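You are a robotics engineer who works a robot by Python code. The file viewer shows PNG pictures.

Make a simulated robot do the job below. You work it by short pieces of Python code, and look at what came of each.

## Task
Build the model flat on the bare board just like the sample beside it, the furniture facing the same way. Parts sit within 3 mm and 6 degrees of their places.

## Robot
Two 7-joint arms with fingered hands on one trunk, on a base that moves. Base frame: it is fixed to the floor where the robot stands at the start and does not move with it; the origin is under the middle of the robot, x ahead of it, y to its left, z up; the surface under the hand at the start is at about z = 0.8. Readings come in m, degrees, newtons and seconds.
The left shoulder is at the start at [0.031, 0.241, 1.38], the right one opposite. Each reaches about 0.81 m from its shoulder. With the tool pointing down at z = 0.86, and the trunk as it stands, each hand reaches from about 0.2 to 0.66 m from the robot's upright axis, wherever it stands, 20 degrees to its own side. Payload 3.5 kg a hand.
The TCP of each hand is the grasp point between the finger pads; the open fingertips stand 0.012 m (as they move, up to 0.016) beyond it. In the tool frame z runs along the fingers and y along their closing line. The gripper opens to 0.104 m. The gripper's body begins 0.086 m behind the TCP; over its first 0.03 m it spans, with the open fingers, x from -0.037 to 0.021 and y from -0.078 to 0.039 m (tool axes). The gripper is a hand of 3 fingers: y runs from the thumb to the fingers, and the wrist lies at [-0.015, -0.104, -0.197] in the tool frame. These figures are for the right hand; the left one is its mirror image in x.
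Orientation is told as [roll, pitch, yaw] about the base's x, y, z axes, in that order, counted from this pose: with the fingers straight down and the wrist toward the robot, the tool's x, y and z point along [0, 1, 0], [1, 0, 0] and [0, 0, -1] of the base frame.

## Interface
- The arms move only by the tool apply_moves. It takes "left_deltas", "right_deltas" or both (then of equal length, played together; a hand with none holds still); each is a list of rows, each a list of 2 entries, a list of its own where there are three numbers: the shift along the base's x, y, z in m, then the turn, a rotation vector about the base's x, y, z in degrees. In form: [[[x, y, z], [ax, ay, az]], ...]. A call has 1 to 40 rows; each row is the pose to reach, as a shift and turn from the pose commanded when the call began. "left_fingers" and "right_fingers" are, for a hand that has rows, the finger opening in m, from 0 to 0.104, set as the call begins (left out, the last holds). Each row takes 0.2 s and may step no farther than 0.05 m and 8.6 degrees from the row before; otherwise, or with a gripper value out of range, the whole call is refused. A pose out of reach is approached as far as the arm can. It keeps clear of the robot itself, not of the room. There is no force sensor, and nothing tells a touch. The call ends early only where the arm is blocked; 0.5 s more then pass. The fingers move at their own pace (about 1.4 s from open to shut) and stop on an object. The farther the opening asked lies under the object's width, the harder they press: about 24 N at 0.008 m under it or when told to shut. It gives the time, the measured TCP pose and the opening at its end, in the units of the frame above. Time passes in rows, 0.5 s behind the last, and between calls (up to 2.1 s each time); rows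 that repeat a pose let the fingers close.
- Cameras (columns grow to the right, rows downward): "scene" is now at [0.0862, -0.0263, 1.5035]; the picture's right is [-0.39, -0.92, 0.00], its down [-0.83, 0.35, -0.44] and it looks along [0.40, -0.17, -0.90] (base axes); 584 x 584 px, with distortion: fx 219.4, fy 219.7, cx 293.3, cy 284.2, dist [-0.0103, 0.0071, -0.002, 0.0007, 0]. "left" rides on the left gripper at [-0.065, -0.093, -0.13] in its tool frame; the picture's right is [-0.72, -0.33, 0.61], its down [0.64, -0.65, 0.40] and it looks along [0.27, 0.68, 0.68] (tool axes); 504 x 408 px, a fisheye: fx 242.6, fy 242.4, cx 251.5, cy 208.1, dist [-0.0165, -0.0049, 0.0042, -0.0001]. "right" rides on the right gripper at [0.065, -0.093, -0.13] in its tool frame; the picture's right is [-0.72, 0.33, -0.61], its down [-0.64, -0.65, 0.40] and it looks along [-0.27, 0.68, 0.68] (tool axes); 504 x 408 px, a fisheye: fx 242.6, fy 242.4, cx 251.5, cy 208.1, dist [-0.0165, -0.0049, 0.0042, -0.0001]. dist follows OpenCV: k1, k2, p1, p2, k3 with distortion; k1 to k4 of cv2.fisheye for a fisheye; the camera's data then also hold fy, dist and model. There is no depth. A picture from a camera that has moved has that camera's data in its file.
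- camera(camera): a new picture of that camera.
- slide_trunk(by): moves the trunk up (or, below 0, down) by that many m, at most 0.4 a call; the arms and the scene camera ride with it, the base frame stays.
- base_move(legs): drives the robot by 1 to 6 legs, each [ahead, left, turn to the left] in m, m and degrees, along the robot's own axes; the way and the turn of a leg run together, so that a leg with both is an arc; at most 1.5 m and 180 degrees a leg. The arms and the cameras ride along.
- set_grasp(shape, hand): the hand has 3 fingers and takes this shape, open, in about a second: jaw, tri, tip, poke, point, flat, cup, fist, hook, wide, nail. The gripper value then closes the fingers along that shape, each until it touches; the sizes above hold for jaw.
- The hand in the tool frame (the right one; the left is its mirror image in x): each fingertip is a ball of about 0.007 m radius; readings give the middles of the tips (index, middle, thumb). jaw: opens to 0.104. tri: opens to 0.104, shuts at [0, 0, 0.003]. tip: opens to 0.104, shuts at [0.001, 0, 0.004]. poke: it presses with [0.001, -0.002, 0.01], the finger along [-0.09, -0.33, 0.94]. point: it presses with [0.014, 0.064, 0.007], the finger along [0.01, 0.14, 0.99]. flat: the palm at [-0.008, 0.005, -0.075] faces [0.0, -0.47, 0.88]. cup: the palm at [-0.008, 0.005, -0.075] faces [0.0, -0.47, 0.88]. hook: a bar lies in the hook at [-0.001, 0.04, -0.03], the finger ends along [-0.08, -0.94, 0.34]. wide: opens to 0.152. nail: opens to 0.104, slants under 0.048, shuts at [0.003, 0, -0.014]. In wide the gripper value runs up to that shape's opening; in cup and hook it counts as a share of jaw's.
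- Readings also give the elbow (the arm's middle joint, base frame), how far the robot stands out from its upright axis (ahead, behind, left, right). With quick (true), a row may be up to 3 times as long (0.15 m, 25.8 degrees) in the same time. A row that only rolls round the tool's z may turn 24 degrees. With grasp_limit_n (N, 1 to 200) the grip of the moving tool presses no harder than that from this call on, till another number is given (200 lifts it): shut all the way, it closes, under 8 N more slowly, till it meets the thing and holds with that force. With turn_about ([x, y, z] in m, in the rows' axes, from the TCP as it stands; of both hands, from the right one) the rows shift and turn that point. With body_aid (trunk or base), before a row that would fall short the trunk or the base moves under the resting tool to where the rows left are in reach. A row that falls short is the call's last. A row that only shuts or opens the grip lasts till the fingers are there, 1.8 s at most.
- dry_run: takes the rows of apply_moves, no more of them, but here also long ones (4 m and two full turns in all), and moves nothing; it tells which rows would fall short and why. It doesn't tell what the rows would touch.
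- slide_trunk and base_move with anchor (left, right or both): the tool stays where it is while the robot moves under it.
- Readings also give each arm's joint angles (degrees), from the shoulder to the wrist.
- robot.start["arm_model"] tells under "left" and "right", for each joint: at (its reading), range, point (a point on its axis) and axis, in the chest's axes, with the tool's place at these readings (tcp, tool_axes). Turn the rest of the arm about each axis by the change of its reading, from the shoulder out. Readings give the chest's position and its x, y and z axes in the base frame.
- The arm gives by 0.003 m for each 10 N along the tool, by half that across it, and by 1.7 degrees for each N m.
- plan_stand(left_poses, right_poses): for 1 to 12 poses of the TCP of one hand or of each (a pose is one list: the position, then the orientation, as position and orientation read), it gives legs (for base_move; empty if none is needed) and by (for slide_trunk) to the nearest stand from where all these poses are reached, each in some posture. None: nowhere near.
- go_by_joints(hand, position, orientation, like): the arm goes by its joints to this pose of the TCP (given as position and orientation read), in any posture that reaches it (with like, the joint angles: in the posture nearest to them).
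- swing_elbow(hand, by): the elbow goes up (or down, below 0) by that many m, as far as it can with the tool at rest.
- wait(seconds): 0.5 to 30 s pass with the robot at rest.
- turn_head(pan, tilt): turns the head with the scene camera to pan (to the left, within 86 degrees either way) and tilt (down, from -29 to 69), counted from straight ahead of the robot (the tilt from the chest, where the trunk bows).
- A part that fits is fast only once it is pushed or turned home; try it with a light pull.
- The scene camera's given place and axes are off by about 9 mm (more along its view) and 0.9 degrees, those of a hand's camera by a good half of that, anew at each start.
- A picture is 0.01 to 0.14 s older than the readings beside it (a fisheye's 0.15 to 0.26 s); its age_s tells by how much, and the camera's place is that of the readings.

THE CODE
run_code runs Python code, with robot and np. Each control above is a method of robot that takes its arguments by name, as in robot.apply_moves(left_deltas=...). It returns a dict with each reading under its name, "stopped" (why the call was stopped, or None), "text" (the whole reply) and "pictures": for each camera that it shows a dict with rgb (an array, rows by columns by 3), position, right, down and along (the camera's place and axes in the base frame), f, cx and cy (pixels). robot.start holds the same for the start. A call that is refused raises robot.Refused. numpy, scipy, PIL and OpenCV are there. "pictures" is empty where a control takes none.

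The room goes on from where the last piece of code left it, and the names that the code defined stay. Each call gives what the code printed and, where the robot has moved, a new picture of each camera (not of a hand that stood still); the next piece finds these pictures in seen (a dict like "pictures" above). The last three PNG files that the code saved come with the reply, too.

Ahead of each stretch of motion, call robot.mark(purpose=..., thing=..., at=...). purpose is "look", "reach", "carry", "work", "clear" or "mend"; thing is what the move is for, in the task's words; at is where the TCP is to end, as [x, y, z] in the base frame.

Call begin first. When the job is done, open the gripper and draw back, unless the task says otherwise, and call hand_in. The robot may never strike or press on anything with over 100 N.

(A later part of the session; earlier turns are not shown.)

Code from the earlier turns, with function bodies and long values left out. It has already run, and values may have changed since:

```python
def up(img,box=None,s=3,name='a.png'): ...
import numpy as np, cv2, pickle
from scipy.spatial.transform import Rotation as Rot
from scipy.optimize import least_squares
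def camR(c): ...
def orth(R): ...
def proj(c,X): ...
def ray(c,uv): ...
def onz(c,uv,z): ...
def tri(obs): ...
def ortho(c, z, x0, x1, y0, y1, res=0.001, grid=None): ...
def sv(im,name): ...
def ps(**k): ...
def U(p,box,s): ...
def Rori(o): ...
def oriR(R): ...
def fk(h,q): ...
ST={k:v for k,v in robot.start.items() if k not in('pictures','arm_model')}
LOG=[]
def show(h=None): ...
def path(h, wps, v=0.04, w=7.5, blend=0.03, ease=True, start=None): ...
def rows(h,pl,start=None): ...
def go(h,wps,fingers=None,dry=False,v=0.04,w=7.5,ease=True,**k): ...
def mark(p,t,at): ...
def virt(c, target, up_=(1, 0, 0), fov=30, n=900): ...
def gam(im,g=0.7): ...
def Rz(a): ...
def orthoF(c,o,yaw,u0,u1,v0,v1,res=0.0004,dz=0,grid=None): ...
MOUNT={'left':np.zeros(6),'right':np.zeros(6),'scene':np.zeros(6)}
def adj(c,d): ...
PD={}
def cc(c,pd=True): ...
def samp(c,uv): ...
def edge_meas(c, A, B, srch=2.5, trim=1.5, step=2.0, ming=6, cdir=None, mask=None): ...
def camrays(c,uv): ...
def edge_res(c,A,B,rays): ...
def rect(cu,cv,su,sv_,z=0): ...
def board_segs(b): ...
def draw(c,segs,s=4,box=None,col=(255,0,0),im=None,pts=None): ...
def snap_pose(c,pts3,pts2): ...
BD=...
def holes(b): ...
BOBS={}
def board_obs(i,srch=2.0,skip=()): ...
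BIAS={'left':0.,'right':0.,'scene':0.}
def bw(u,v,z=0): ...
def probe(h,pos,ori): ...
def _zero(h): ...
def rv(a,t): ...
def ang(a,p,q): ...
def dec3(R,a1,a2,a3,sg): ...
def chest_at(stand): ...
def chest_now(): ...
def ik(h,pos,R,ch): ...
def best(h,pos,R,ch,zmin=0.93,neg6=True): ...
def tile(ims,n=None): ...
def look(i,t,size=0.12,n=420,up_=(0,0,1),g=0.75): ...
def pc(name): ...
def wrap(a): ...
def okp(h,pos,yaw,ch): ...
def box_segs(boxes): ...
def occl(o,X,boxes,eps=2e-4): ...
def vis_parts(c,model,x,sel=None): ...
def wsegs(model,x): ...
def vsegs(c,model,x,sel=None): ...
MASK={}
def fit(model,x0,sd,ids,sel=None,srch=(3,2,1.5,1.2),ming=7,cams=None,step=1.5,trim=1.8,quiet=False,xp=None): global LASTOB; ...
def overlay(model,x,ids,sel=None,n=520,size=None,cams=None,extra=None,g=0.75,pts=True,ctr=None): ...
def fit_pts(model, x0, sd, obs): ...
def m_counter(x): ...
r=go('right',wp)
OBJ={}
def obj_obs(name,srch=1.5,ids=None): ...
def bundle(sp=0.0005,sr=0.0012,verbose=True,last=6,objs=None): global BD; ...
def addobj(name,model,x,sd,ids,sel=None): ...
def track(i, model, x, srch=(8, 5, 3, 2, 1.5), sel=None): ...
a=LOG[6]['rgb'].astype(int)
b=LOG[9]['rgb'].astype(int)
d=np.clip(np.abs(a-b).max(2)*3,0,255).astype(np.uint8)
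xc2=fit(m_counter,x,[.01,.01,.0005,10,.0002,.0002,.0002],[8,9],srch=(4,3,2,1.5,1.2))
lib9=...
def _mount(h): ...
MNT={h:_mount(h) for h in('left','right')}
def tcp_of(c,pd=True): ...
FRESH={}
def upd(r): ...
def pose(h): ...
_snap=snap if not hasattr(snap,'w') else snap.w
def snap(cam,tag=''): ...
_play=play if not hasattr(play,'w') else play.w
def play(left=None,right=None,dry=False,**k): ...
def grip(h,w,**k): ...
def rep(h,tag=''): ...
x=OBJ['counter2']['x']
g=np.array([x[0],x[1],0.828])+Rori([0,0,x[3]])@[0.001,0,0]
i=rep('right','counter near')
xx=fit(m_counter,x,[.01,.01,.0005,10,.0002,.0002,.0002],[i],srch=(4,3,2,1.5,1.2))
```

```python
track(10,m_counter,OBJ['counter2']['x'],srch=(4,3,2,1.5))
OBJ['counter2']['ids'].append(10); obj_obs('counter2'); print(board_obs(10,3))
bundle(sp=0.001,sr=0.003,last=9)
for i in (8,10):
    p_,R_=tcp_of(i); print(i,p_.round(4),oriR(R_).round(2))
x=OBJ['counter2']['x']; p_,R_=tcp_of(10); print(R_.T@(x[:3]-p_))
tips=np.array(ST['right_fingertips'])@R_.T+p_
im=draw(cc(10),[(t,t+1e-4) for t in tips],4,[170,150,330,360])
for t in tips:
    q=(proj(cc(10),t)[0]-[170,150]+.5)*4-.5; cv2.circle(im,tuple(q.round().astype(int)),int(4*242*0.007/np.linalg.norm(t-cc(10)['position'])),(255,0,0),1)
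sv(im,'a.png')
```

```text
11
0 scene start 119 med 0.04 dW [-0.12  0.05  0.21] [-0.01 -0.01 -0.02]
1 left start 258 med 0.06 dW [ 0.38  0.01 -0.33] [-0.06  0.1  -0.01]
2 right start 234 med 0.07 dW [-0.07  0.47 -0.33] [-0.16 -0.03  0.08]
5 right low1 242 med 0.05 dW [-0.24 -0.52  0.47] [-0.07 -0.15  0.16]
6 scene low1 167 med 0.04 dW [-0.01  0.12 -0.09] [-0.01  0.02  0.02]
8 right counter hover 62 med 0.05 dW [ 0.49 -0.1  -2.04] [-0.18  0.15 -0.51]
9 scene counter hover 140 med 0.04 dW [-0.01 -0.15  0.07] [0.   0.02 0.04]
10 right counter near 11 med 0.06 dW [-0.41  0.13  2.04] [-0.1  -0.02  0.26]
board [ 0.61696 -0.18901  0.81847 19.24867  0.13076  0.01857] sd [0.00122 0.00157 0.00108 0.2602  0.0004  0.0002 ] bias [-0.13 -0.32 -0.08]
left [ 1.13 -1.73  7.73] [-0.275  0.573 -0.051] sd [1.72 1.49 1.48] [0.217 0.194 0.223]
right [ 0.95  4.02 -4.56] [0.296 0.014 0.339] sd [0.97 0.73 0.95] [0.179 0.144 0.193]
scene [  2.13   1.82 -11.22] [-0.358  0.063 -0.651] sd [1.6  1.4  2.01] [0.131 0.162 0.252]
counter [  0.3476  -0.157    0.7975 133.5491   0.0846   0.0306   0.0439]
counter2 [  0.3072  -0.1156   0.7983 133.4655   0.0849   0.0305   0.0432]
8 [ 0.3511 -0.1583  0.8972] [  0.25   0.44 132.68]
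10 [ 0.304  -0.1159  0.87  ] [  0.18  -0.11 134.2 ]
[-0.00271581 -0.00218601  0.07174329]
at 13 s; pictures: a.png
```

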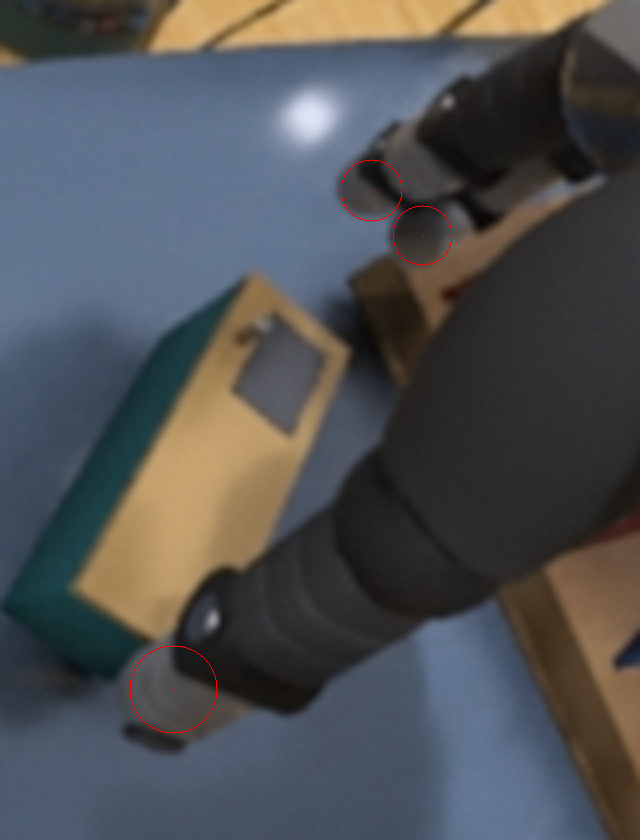

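```python
i=rep('right','counter near rest')
xx=fit(m_counter,x,[.01,.01,.0005,10,.0002,.0002,.0002],[i],srch=(4,3,2,1.5,1.2))
xx=fit(m_counter,x,[.01,.01,.0005,10,.0002,.0002,.0002],[10],cams=[cc(10,False)],srch=(4,3,2,1.5,1.2))
print(LOG[i]['position'],LOG[10]['position'],seen['right']['position'],LOG[i]['age_s'])
d=np.clip(np.abs(LOG[i]['rgb'].astype(int)-LOG[10]['rgb']).max(2)*4,0,255).astype(np.uint8); up(np.stack([d]*3,2),None,2,'a.png')
```

```text
pic 11 counter near rest tcp [ 0.3048 -0.1157  0.8682] [  0.13  -0.2  133.95] read [0.3034, -0.1155, 0.8692] [0.2, -0.1, 134.0] gap 0.1037 elbow [0.245, -0.4064, 0.9876] q [46.0, 37.3, -50.1, 120.3, 90.6, -95.3, -63.9] t 12.5
fit [  0.3081  -0.1158   0.7974 133.1324   0.0848   0.0304   0.0428] 
 sd [0.0001 0.0002 0.0003 0.076  0.0002 0.0001 0.0002] [(11, 229, 0.15)]
fit [  0.3081  -0.1158   0.7974 133.1233   0.0848   0.0304   0.0428] 
 sd [0.0001 0.0002 0.0003 0.0767 0.0002 0.0001 0.0002] [(10, 228, 0.15)]
[ 0.3231 -0.2279  0.998 ] [ 0.3231 -0.2279  0.998 ] [ 0.3231 -0.2279  0.998 ] 0.227
at 13 s; pictures: a.png
```

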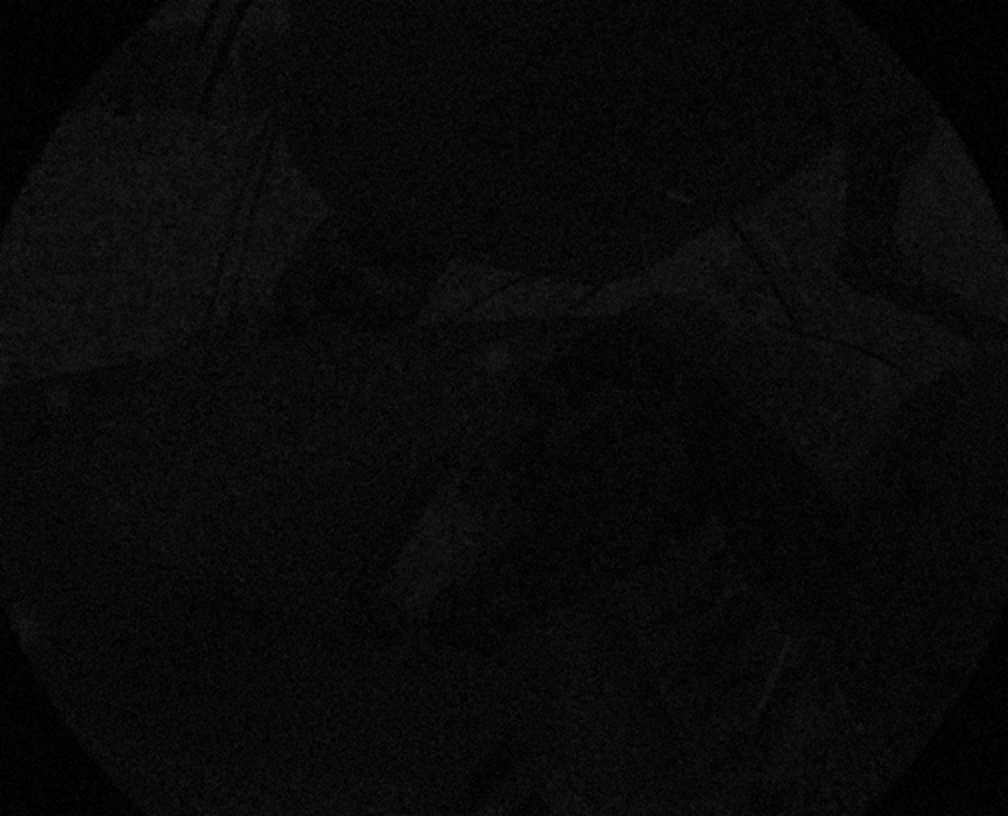

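```python
def m_counter(x): # x,y,z0,yaw,L,W,H,slab
    return Rz(x[3]),np.array(x[:3]),[([-x[4]/2,-x[5]/2,0],[x[4]/2,x[5]/2,x[6]-x[7]]),([-x[4]/2,-x[5]/2,x[6]-x[7]],[x[4]/2,x[5]/2,x[6]])]
def sel_counter_for(c,x):
    # keep silhouette edges of the slab top and the slab/body line, drop the faint top edges on the camera side
    R,t,b=m_counter(x); o=R.T@(c['position']-t)
    def sel(k,A,B):
        m=(A+B)/2
        if k>=12 and abs(m[2]-x[6])<1e-6:
            ax=0 if abs(A[0]-B[0])<1e-9 else 1
            return (o[ax]-m[ax])*np.sign(m[ax])<0
        if k>=12: return False
        if abs(A[2]-B[2])>1e-6:
            f=[(o[a]-m[a])*np.sign(m[a])>0 for a in(0,1)]; return f[0]!=f[1]
        return True
    return sel
for i,x in ((5,OBJ['counter']['x']),(8,OBJ['counter2']['x']),(10,OBJ['counter2']['x'])):
    x=np.r_[x[:4],0.084,0.030,0.044,0.003]; c=cc(i,False)
    xx=fit(m_counter,x,[.01,.01,.01,10,.0003,.0003,.001,.001],[i],cams=[c],sel=sel_counter_for(c,x),srch=(3,2,1.5,1.2))
sv(tile(overlay(m_counter,xx,[10],cams=[c],sel=sel_counter_for(c,x),n=1000,size=0.11)),'b.png')
```

```text
fit [  0.347   -0.1572   0.7981 133.3422   0.0839   0.03     0.0453   0.0017] 
 sd [0.0003 0.0004 0.0008 0.1032 0.0003 0.0003 0.0007 0.0007] [(5, 149, 0.08)]
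fit [  0.3059  -0.1155   0.8    134.1452   0.0839   0.0301   0.0448   0.0022] 
 sd [0.0003 0.001  0.0018 0.1354 0.0003 0.0002 0.0007 0.0007] [(8, 139, 0.1)]
fit [  0.3081  -0.1158   0.7965 133.2668   0.084    0.03     0.0447   0.0023] 
 sd [0.0001 0.0005 0.0011 0.0933 0.0003 0.0003 0.0007 0.0007] [(10, 163, 0.11)]
at 13 s; pictures: b.png
```

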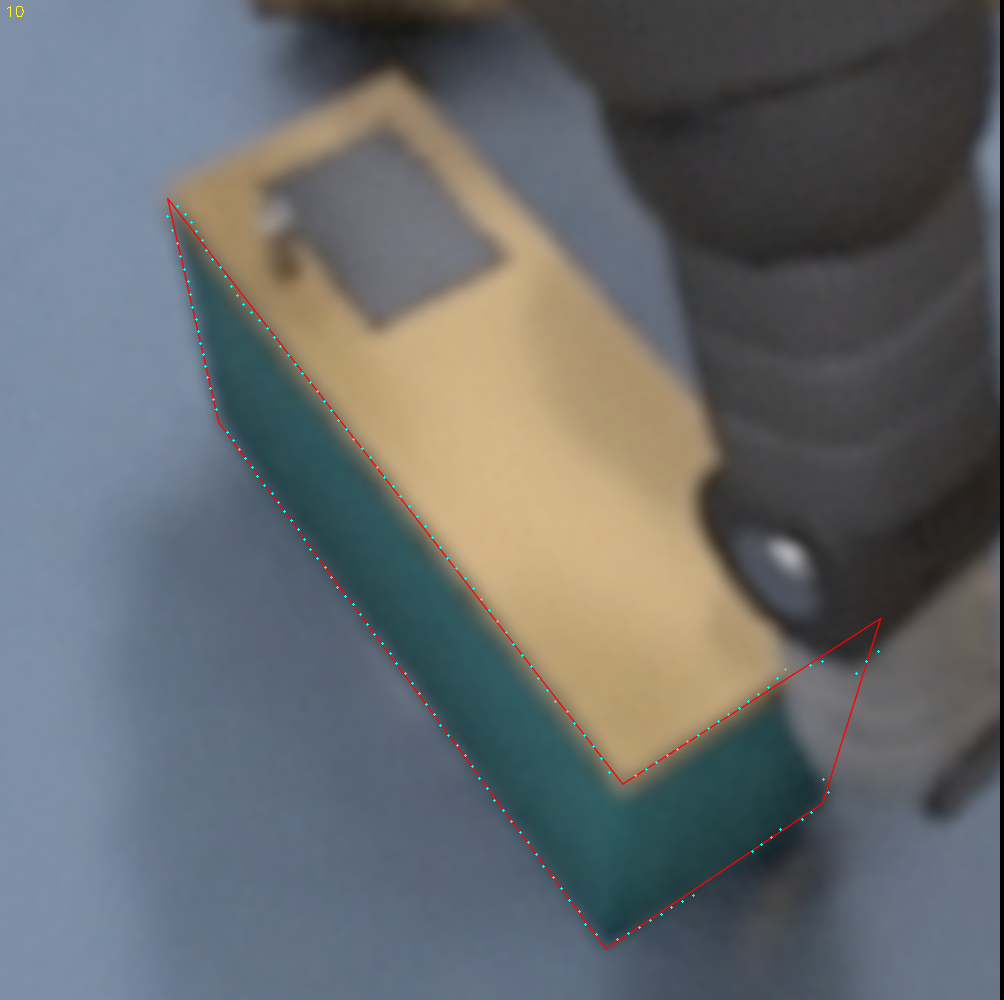

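```python
FRESH['right']=10
x=OBJ['counter2']['x']; g=np.array([x[0],x[1],0.828])+Rori([0,0,x[3]])@[0.001,0,0]
mark('reach','kitchen counter',g)
go('right',[(g+[0,0,0.025],[0,0,x[3]],0.02),(g,None,0.015)])
grip('right',0.07,grasp_limit_n=10)
i=rep('right','counter gripped'); print(ST['right_fingertips'])
up(LOG[i]['rgb'],(130,130,380,400),4,'a.png')
```

```text
["right joints allow a turn about the tool's z of: [80.0, -170.0]"]
["right joints allow a turn about the tool's z of: [80.0, -170.0]"]
pic 12 counter gripped tcp [ 0.3074 -0.1187  0.8273] [ -0.52   0.21 133.48] read [0.3058, -0.1181, 0.8273] [-0.4, 0.2, 133.5] gap 0.0844 elbow [0.2255, -0.4079, 0.977] q [42.1, 37.7, -52.2, 116.7, 85.7, -91.6, -69.7] t 15.0
[[0.0053, 0.0477, 0.0044], [-0.0106, 0.049, 0.0035], [-0.0003, -0.0468, 0.004]]
at 15 s; pictures: scene, right, a.png
```

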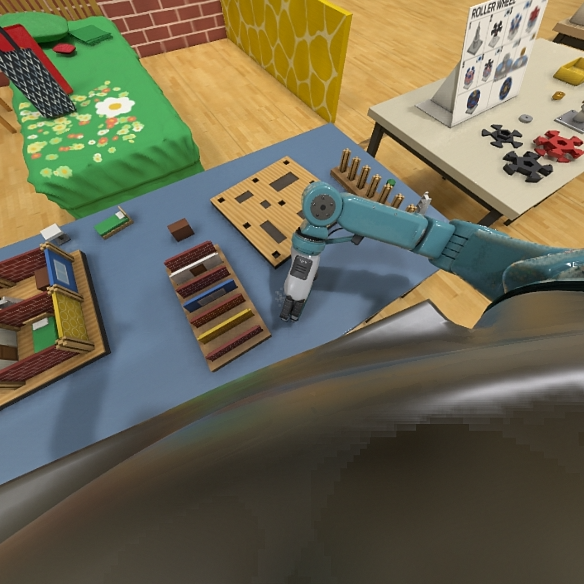

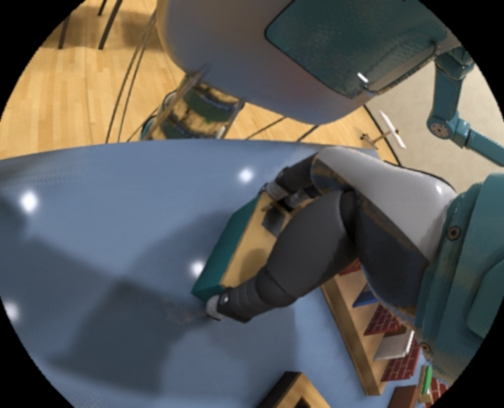

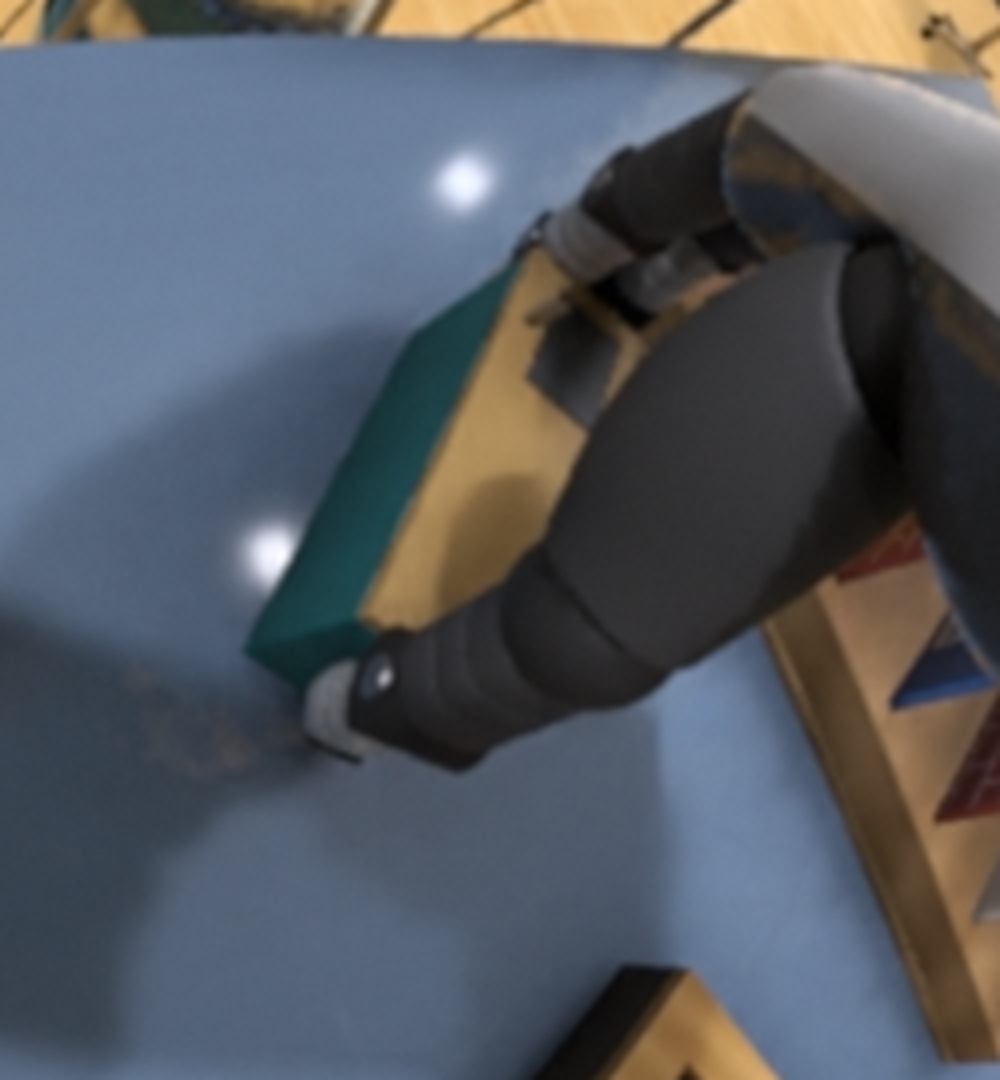

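```python
def sel_counter_for(c,x):
    R,t,b=m_counter(x); o=R.T@(c['position']-t)
    def sel(k,A,B):
        m=(A+B)/2
        if k>=12 and abs(A[2]-B[2])<1e-9 and m[2]>x[6]-x[7]/2:
            ax=0 if abs(A[0]-B[0])<1e-9 else 1
            return (o[ax]-m[ax])*np.sign(m[ax])<0
        if k>=12: return False
        if abs(A[2]-B[2])>1e-6:
            f=[(o[a]-m[a])*np.sign(m[a])>0 for a in(0,1)]; return f[0]!=f[1]
        return True
    return sel
def handmask(i,extra=(),thumb=(0.017,0.011)):
    c=cc(i); h=c['cam']; p_,R_=tcp_of(i); m=np.zeros(c['rgb'].shape[:2],np.uint8); s=1 if h=='right' else -1
    poly=np.array([(306,158),(322,142),(360,142),(460,180),(504,160),(504,408),(440,408),(405,330),(372,305),(352,265),(300,305),(275,300),(262,262),(280,222),(312,195)])
    if h=='left': poly[:,0]=503-poly[:,0]
    cv2.fillPoly(m,[poly.astype(np.int32)],1)
    T=np.array(c['st'][h+'_fingertips'])
    def cap(a,b,ra,rb):
        for t in np.linspace(0,1,25):
            X=p_+R_@(a+(b-a)*t); q=proj(c,X)[0]; cv2.circle(m,tuple(q.round().astype(int)),int(242*(ra+(rb-ra)*t)/np.linalg.norm(X-c['position'])+2),1,-1)
    kn=np.array([0,T[2,1]*0.85-0.016,-0.022])
    cap(np.array([0,-0.045,-0.075]),kn,thumb[0],thumb[1]+0.001); cap(kn,T[2],thumb[1]+0.001,0.008)
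    for j in(0,1):
        kn=np.array([T[j,0]*1.3,T[j,1]*0.75+0.022,-0.03]); cap(np.array([T[j,0]*1.5,0.035,-0.07]),kn,0.012,0.011); cap(kn,T[j],0.011,0.008)
    for pl in extra: cv2.fillPoly(m,[np.array(pl,np.int32)],1)
    MASK[i]=m; return m
def showmask(i):
    im=LOG[i]['rgb'].copy(); e=cv2.morphologyEx(MASK[i],cv2.MORPH_GRADIENT,np.ones((2,2),np.uint8))>0; im[e]=(255,0,255); return im
handmask(12); handmask(10)
x=np.r_[OBJ['counter2']['x'][:4],0.0843,0.0303,0.0445,0.002]; c=cc(12)
xx=fit(m_counter,x,[.01,.01,.003,10,.0002,.0002,.0003,.0003],[12],sel=sel_counter_for(c,x),srch=(4,3,2,1.5,1.2))
p_,R_=tcp_of(12); inh=R_.T@(xx[:3]-p_); print('in hand',inh.round(4),xx[3]-oriR(R_)[2])
a=overlay(m_counter,xx,[12],sel=sel_counter_for(c,x),n=600)
sv(tile([cv2.resize(showmask(12),None,fx=1.4,fy=1.4),a[0]]),'a.png')
Rt=Rz(BD[3]-xx[3])@R_; tgt=pc('counter')-Rt@inh
mark('carry','kitchen counter',tgt)
go('right',[(p_+[0.005,0,0.045],None,0.025),(tgt+[-0.04,0,0.04],Rz(8)@Rt),(tgt+[0,0,0.012],Rt,0.025)])
i=rep('right','counter over patch'); s=snap('scene','counter over patch')
up(LOG[i]['rgb'],None,2.5,'b.png')
```

```text
fit [  0.3074  -0.1169   0.7986 134.2774   0.0842   0.0303   0.0449   0.0016] 
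 sd [0.0001 0.0004 0.0007 0.1025 0.0002 0.0002 0.0002 0.0002] [(12, 121, 0.15)]
in hand [-0.001   0.0014  0.0288] 0.8003720690086311
["right joints allow a turn about the tool's z of: [60.0, -180.0]"]
pic 13 counter over patch tcp [ 0.5244 -0.1257  0.8583] [-0.47  0.2  18.5 ] read [0.5235, -0.1255, 0.8592] [-0.5, 0.2, 18.7] gap 0.0844 elbow [0.2507, -0.3582, 0.9598] q [42.5, 26.7, -40.8, 109.4, 26.5, -82.7, 28.6] t 19.5
at 20 s; pictures: scene, right, a.png, b.png
```

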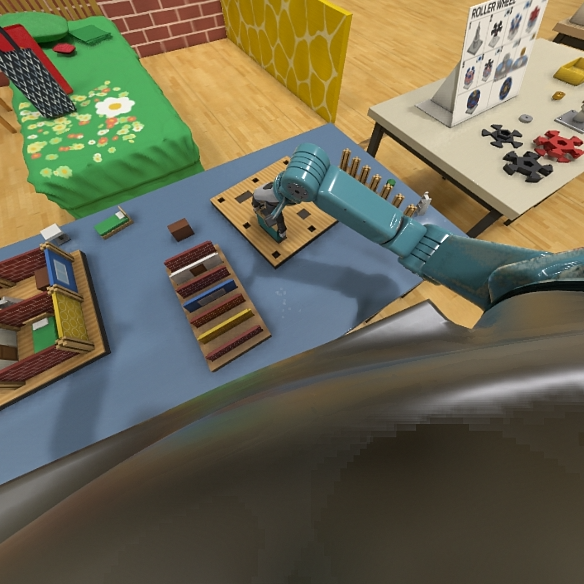

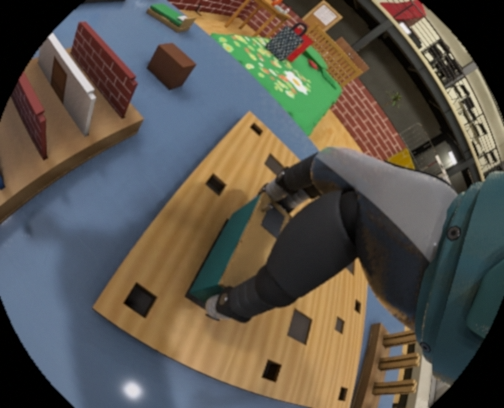

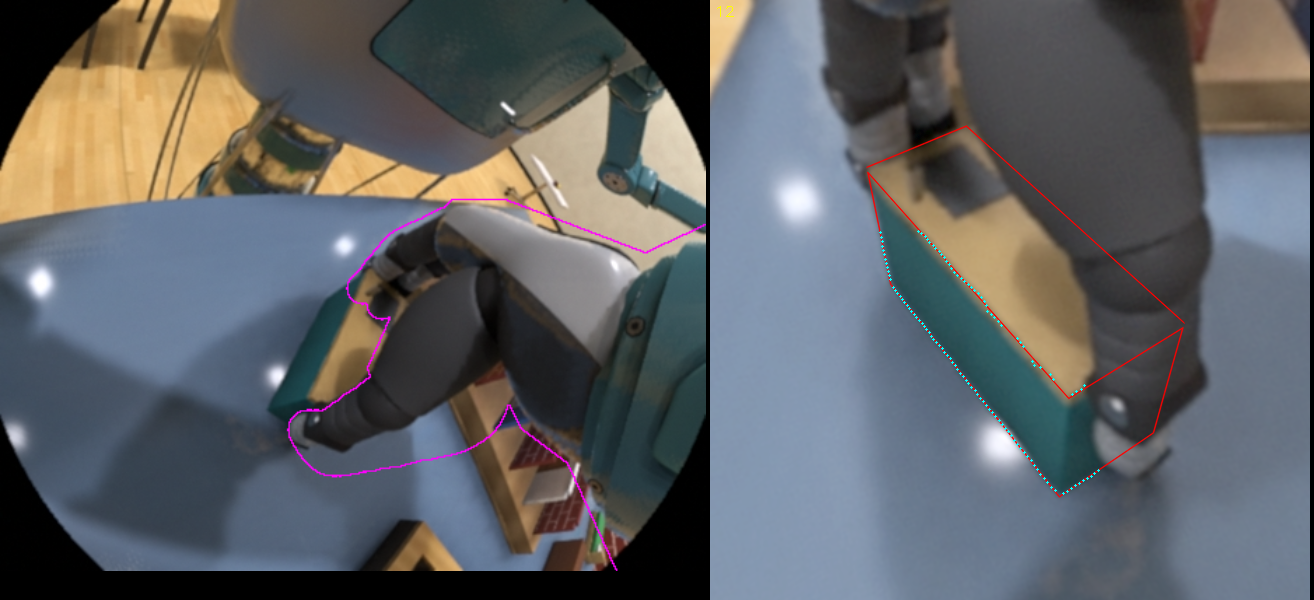

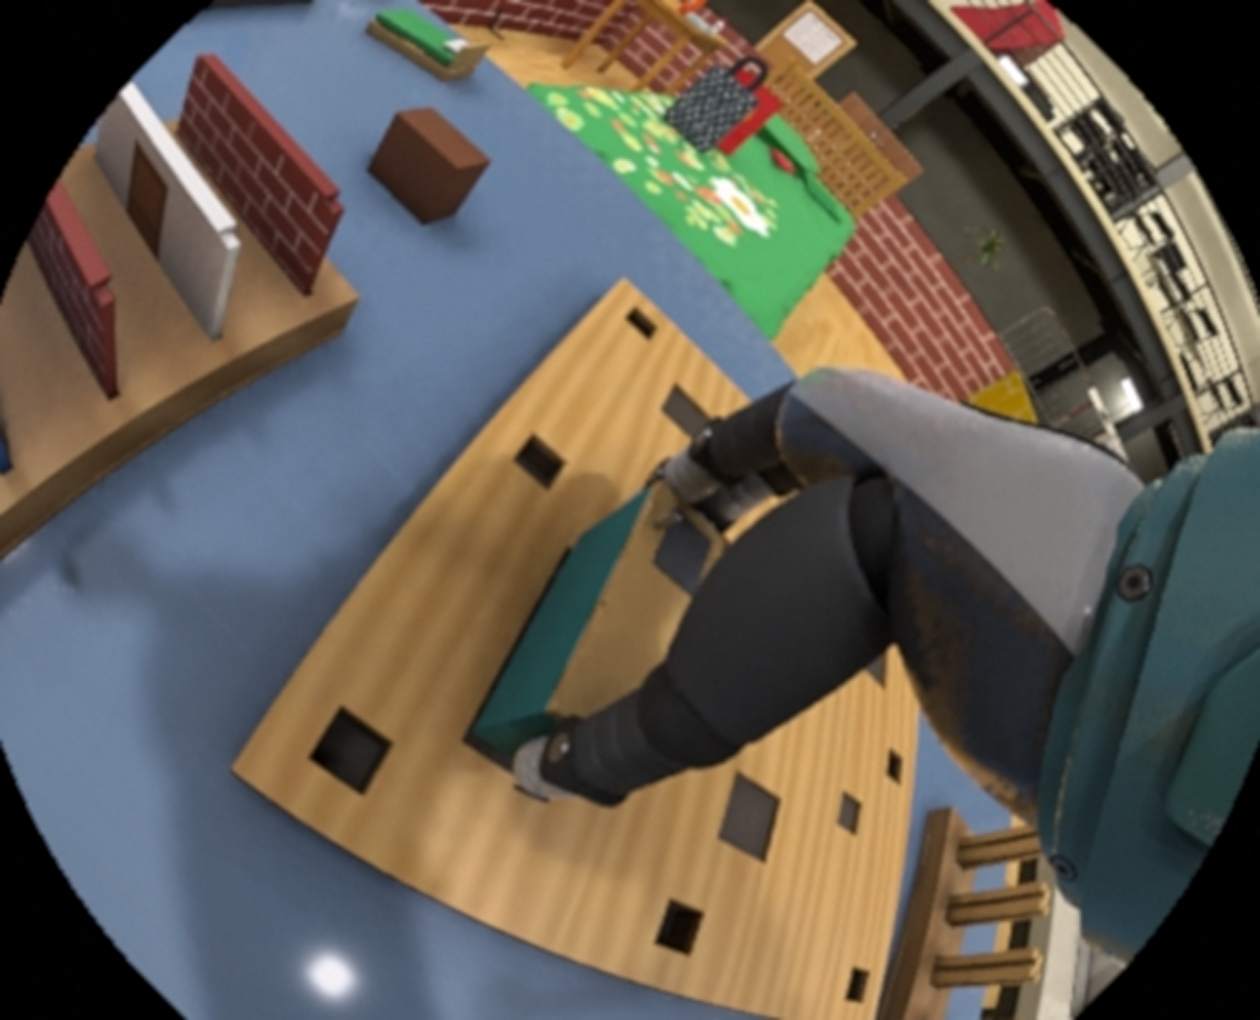

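```python
lib10=r'''
def board_obs(i,srch=2.0,skip=(),outline=True):
    c=cc(i); S=board_segs(BD); out=[]
    for k,(A,B) in enumerate(S):
        if k//4 in skip: continue
        if k>=60: continue
        ctr=S[(k//4)*4:(k//4)*4+4,0].mean(0)
        q=proj(c,[A,B,(A+B)/2,ctr]); t=(q[1]-q[0]); 
        if np.linalg.norm(t)<1e-6 or (ctr-c['position'])@c['along']<0.02: continue
        t/=np.linalg.norm(t); nr=np.array([-t[1],t[0]]); w=(q[3]-q[2])@nr
        if abs(w)<1.6: continue
        sg=-np.sign(w)
        m=edge_meas(c,A,B,srch=min(srch,max(1.2,abs(w)*1.3)),cdir=sg*np.array([1,0.8,0.35]),ming=12,mask=MASK.get(i))
        if len(m)==0: continue
        o=samp(c,m+sg*nr*2.5); n=samp(c,m-sg*nr*min(2.5,abs(w)))
        ok=(o[:,0]>o[:,1]+8)&(o[:,1]>o[:,2]+12)&(o[:,0]>75)&(n.max(1)<115)&(n.max(1)-n.min(1)<48)&(n[:,0]<0.65*o[:,0])&(n[:,1]<n[:,0]+8)
        for p in m[ok]: out.append([k,p[0],p[1]])
    out=np.array(out).reshape(-1,3)
    BOBS[i]=(out[:,0].astype(int),camrays(c,out[:,1:]) if len(out) else np.zeros((0,3)),out[:,1:])
    return len(out)
def loc(i,skip=(),srch=(5,3,1.5),sp=0.002,sr=0.005):
    # pose of picture i from the board's holes and pockets
    S=board_segs(BD); M=MOUNT[LOG[i]['cam']]; d=PD.get(i,np.zeros(6)).copy(); bi=BIAS[LOG[i]['cam']]
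    for s in srch:
        n=board_obs(i,s,skip); k,ry,_=BOBS[i]
        if n<6: print('too few board edges',n); return
        def f(d):
            e=(edge_res(adj(LOG[i],M+d),S[k,0],S[k,1],ry)-bi)/0.3; return np.r_[np.sign(e)*np.sqrt(np.log1p(e*e)),d[:3]/sp,d[3:]/sr]
        r=least_squares(f,d,x_scale=1e-3); d=r.x; PD[i]=d
    e=edge_res(cc(i),S[k,0],S[k,1],ry)-bi; R=orth(camR(LOG[i])); p_,R_=tcp_of(i); p0,R0=tcp_of(i,False)
    print('loc',i,'n',n,'med %.2f'%np.median(np.abs(e)),'out',int((np.abs(e)>0.6).sum()),'tcp',p_.round(4),oriR(R_).round(2),'vs given',((p_-p0)*1000).round(1),(oriR(R_)-oriR(R0)).round(2))
def showloc(i,extra=None,s=2.4):
    c=cc(i); im=draw(c,[sg for sg in board_segs(BD) if (sg.mean(0)-c['position'])@c['along']>0.02],s,[0,0,c['rgb'].shape[1],c['rgb'].shape[0]],pts=BOBS[i][2] if i in BOBS else None)
    if extra is not None: im=draw(c,extra,s,[0,0,c['rgb'].shape[1],c['rgb'].shape[0]],col=(0,255,0),im=im)
    return im
'''
open('lib10.py','w').write(lib10); exec(lib10)
handmask(13); loc(13,skip=(12,))
sv(showloc(13),'a.png')
sv(tile([look(13,pc('table'),0.06,500,g=0.6)['rgb'],look(13,bw(-BD[4],BD[4]),0.04,500,g=0.5)['rgb'],look(13,bw(0,BD[4]),0.04,500,g=0.5)['rgb'],look(13,pc('counter')+[-0.02,0,0],0.08,500,g=0.6)['rgb']],2),'b.png')
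sv(tile([look(13,[0.48,0.05,0.84],0.12,900)['rgb']]),'c.png')
```

```text
loc 13 n 193 med 0.10 out 0 tcp [ 0.5243 -0.1252  0.8568] [-0.55  0.14 18.59] vs given [-0.2  0.4 -1.5] [-0.08 -0.06  0.08]
at 20 s; pictures: a.png, b.png, c.png
```

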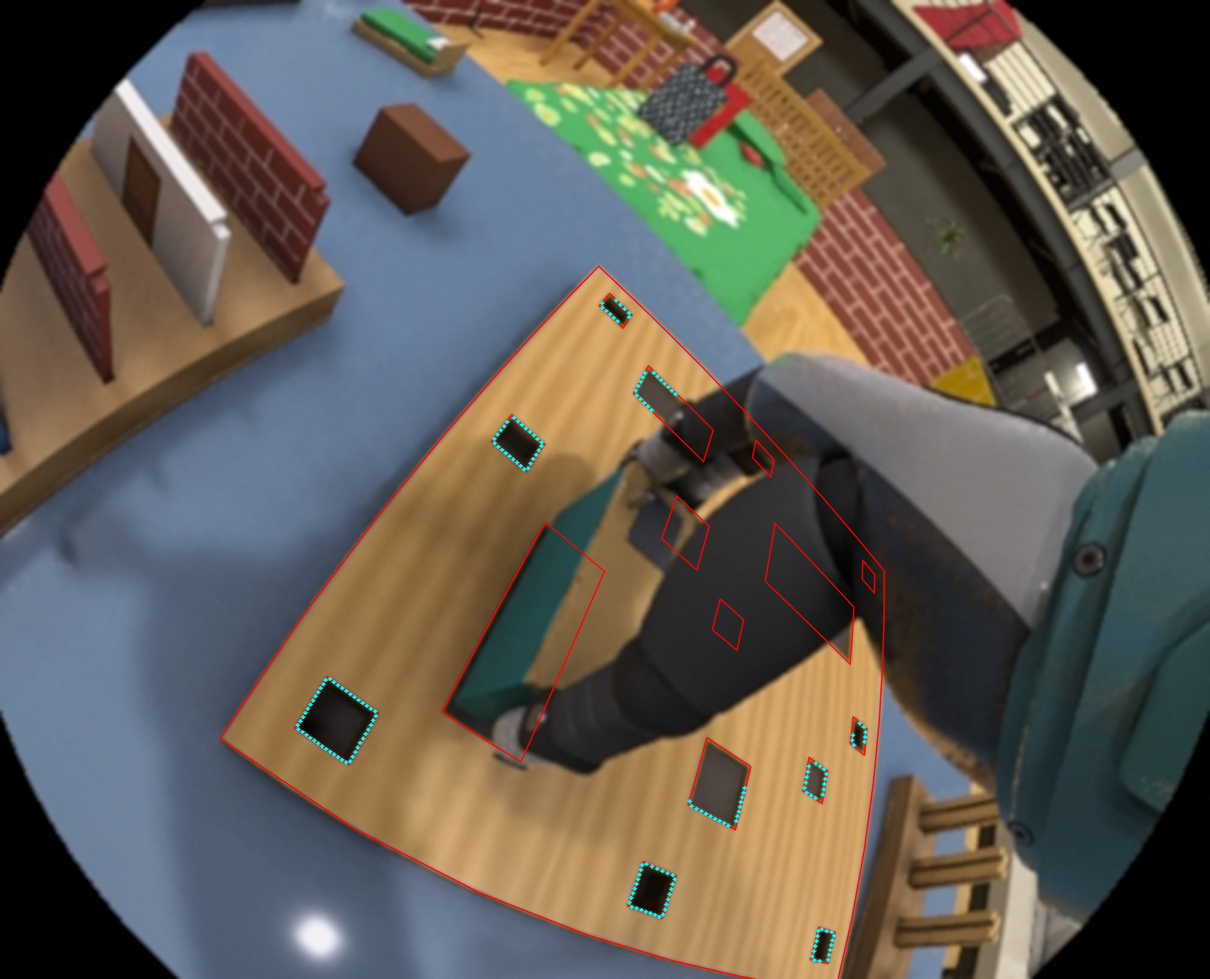

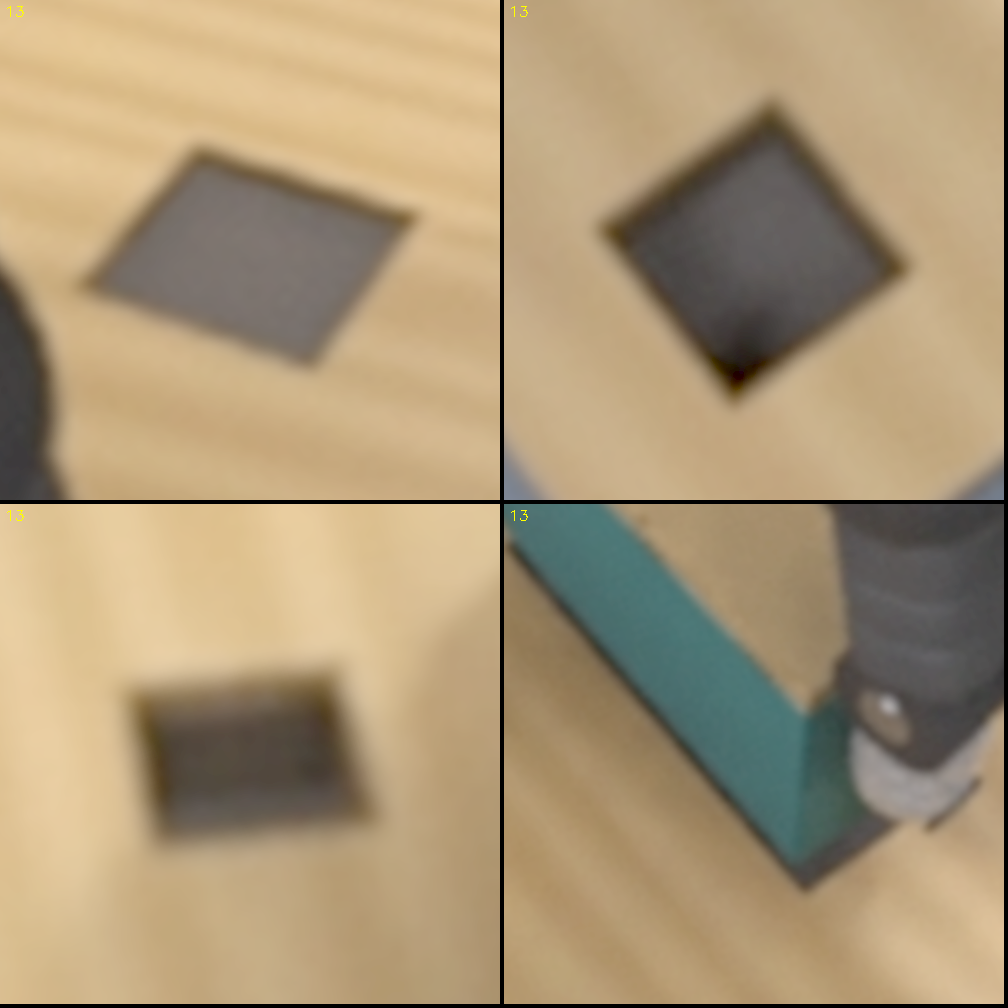

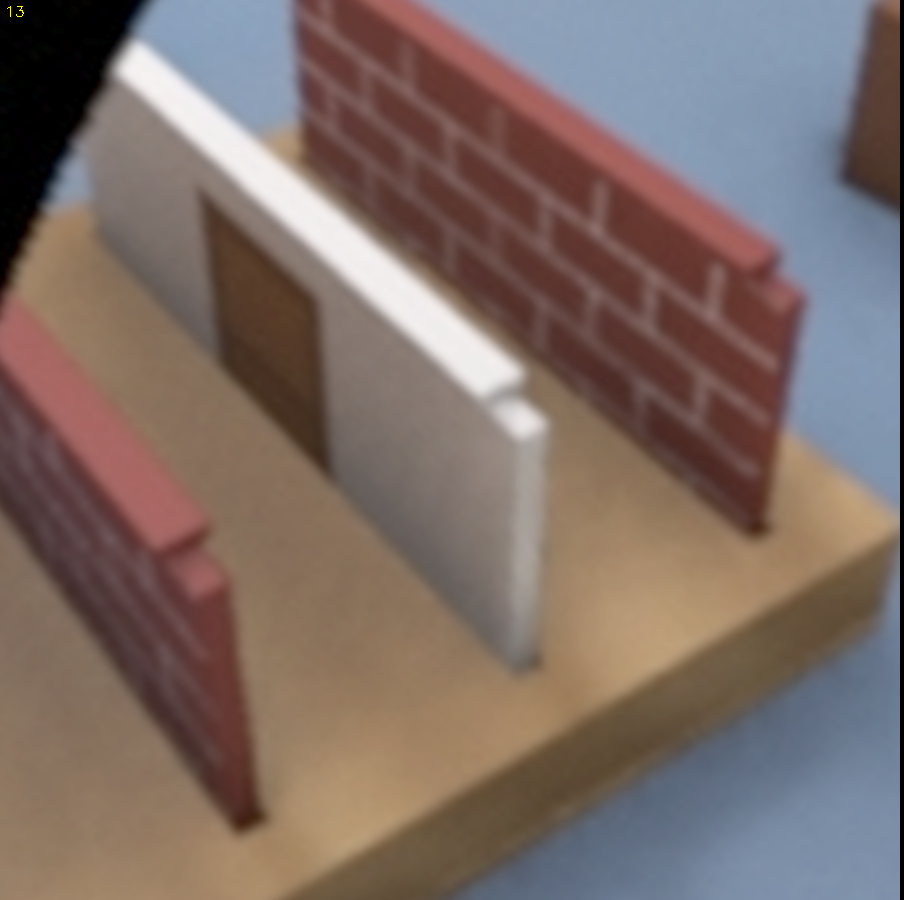

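```python
def R6(x): return Rot.from_rotvec([x[4],x[5],0],degrees=True).as_matrix()@Rz(x[3])
def x6(R,t):
    z=R[:,2]; ax=np.cross([0,0,1],z); s=np.linalg.norm(ax); r=ax/max(s,1e-12)*np.arcsin(s); R2=Rot.from_rotvec(-r).as_matrix()@R
    return np.r_[t,np.degrees(np.arctan2(R2[1,0],R2[0,0])),np.degrees(r[:2])]
def carry6(x,i,j):
    p0,R0=tcp_of(i); p1,R1=tcp_of(j); D=R1@R0.T; y=np.array(x,float).copy(); y[:6]=x6(D@R6(x),p1+D@(x[:3]-p0)); return y
def m_counter6(x):
    R,t,b=m_counter(np.r_[x[:4],x[6:]]); return R6(x),t,b
x12=np.r_[xx[:4],0,0,xx[4:]]
x13=carry6(x12,12,13); print(x13.round(4))
c=cc(13); sel=sel_counter_for(c,np.r_[x13[:4],x13[6:]])
y=fit(m_counter6,x13,[.001,.001,.001,1,0.5,0.5,.0001,.0001,.0001,.0001],[13],sel=sel,srch=(2,1.5,1.2))
print('pocket',pc('counter').round(4),BD[3])
a=overlay(m_counter6,y,[13],sel=sel,n=900,extra=board_segs(BD)[48:52])
sv(a[0],'a.png')
d=np.clip(np.abs(LOG[12]['rgb'].astype(int)-LOG[13]['rgb']).max(2)*3,0,255).astype(np.uint8); up(np.stack([d]*3,2),(170,170,320,340),6,'b.png')
```

```text
[ 0.526  -0.126   0.828  19.3855 -0.0066 -0.0797  0.0842  0.0303  0.0449  0.0016]
fit [ 0.5256 -0.126   0.8271 18.7513 -1.1309  0.0021  0.0842  0.0303  0.0448  0.0017] 
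 sd [0.0003 0.0001 0.0006 0.105  0.1411 0.2031 0.0001 0.0001 0.0001 0.0001] [(13, 125, 0.11)]
pocket [ 0.5254 -0.1273  0.8185] 19.248668845149837
at 20 s; pictures: a.png, b.png
```

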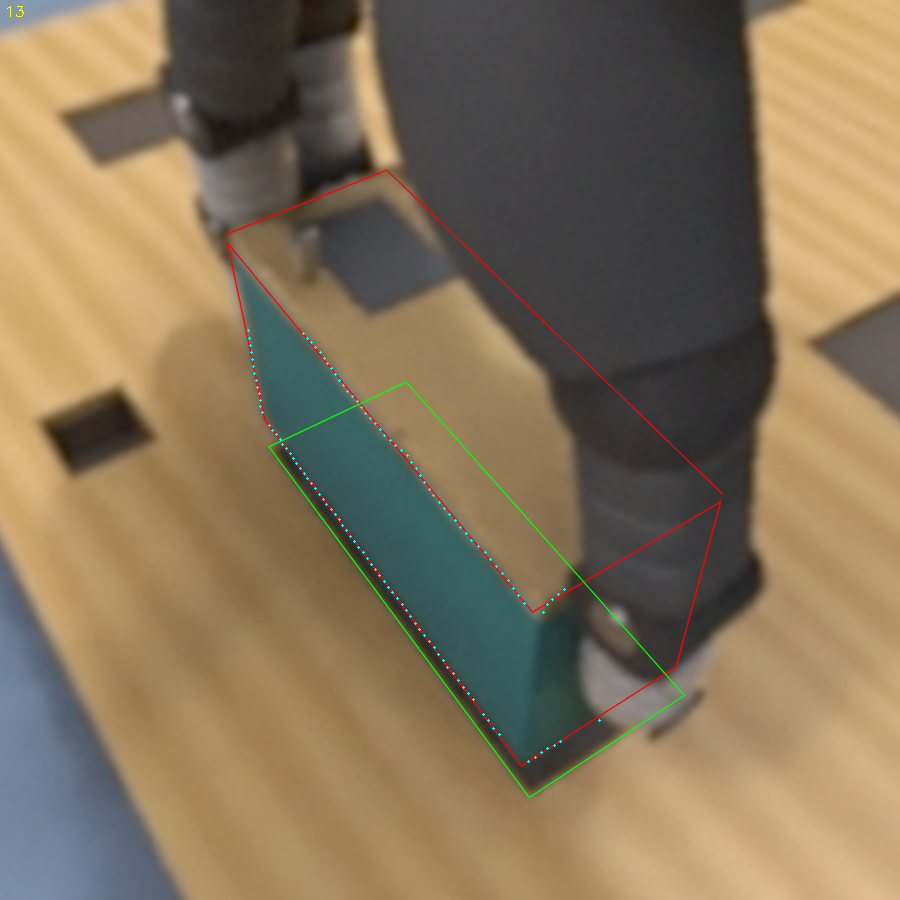

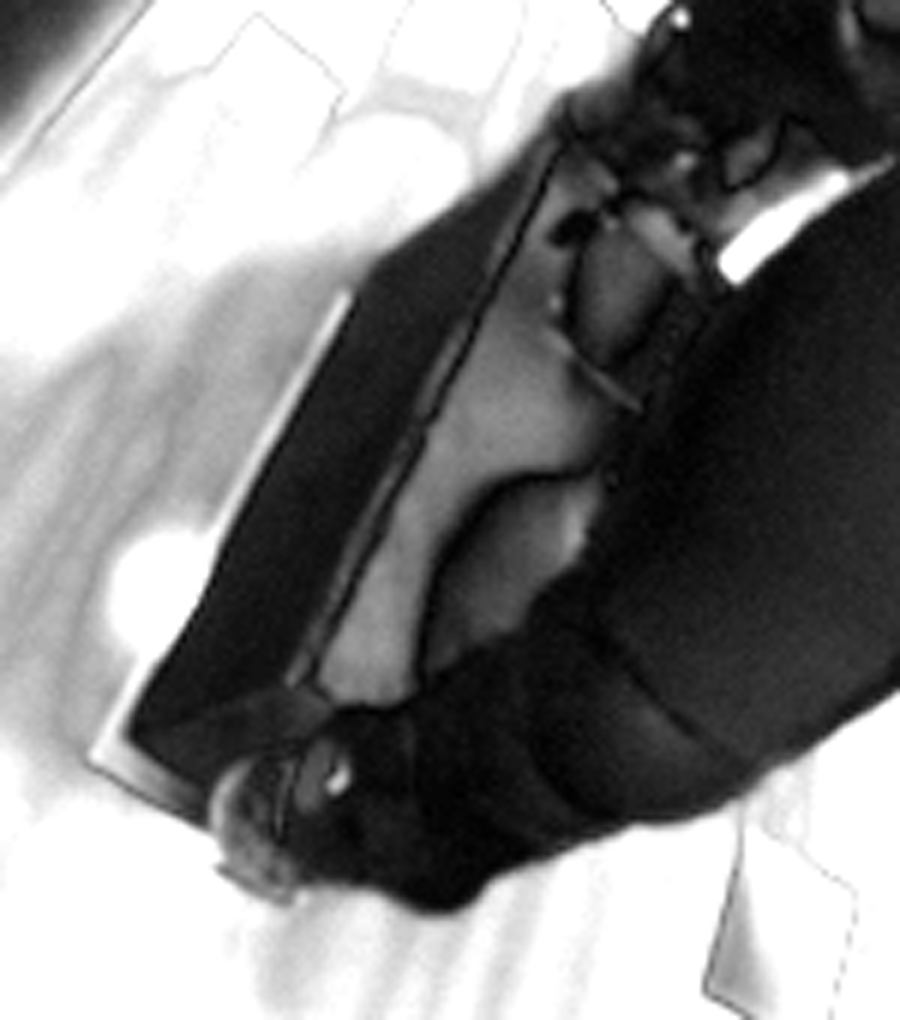

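```python
def movepart(h,x,tgt,yaw,level=0.0,via=None,v=0.012,**k):
    # shift the held part (pose x, in the frame of pose(h)) to tgt/yaw
    p_,R_=pose(h); D=Rz(yaw-x[3])@Rot.from_rotvec([-level*x[4],-level*x[5],0],degrees=True).as_matrix()
    f=lambda t:np.array(t)+D@(p_-x[:3])
    wp=[(f(t),D@R_,v) for t in (via or [])]+[(f(tgt),D@R_,v)]
    return go(h,wp,**k)
ym=(x13+y)/2
t=pc('counter')
movepart('right',ym,t+[0,0,0.0015],BD[3],level=0.5)
i=rep('right','counter at rim'); handmask(i); loc(i,skip=(12,))
x14=carry6(ym,13,i); print(x14.round(4))
c=cc(i); y2=fit(m_counter6,x14,[.001,.001,.0005,1,0.5,0.5,.0001,.0001,.0001,.0001],[i],sel=sel,srch=(1.5,1.2))
sv(overlay(m_counter6,x14,[i],sel=sel,n=900,extra=board_segs(BD)[48:52],pts=False)[0],'a.png')
sv(look(i,t+[0,0,0.01],0.11,900)['rgb'],'b.png'); print(t)
```

```text
["right joints allow a turn about the tool's z of: [80.0, -180.0]"]
pic 15 counter at rim tcp [ 0.5239 -0.1266  0.8512] [-0.1  -0.17 18.55] read [0.5226, -0.1254, 0.8506] [-0.1, -0.1, 18.6] gap 0.0844 elbow [0.2411, -0.3594, 0.9574] q [41.4, 27.0, -40.7, 109.1, 26.2, -81.0, 28.5] t 20.2
loc 15 n 199 med 0.10 out 1 tcp [ 0.5249 -0.1253  0.8502] [-0.23 -0.36 18.69] vs given [ 1.   1.3 -1. ] [-0.13 -0.19  0.14]
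[ 0.5266 -0.1259  0.821  19.1727 -0.1089 -0.4143  0.0842  0.0303  0.0448  0.0017]
fit [ 0.526  -0.1257  0.8203 18.9518 -0.5726  0.3278  0.0842  0.0303  0.0448  0.0017] 
 sd [0.0002 0.0001 0.0004 0.1032 0.1325 0.1971 0.0001 0.0001 0.0001 0.0001] [(15, 130, 0.21)]
[ 0.5253631  -0.12729085  0.81847395]
at 20 s; pictures: scene, right, a.png, b.png
```

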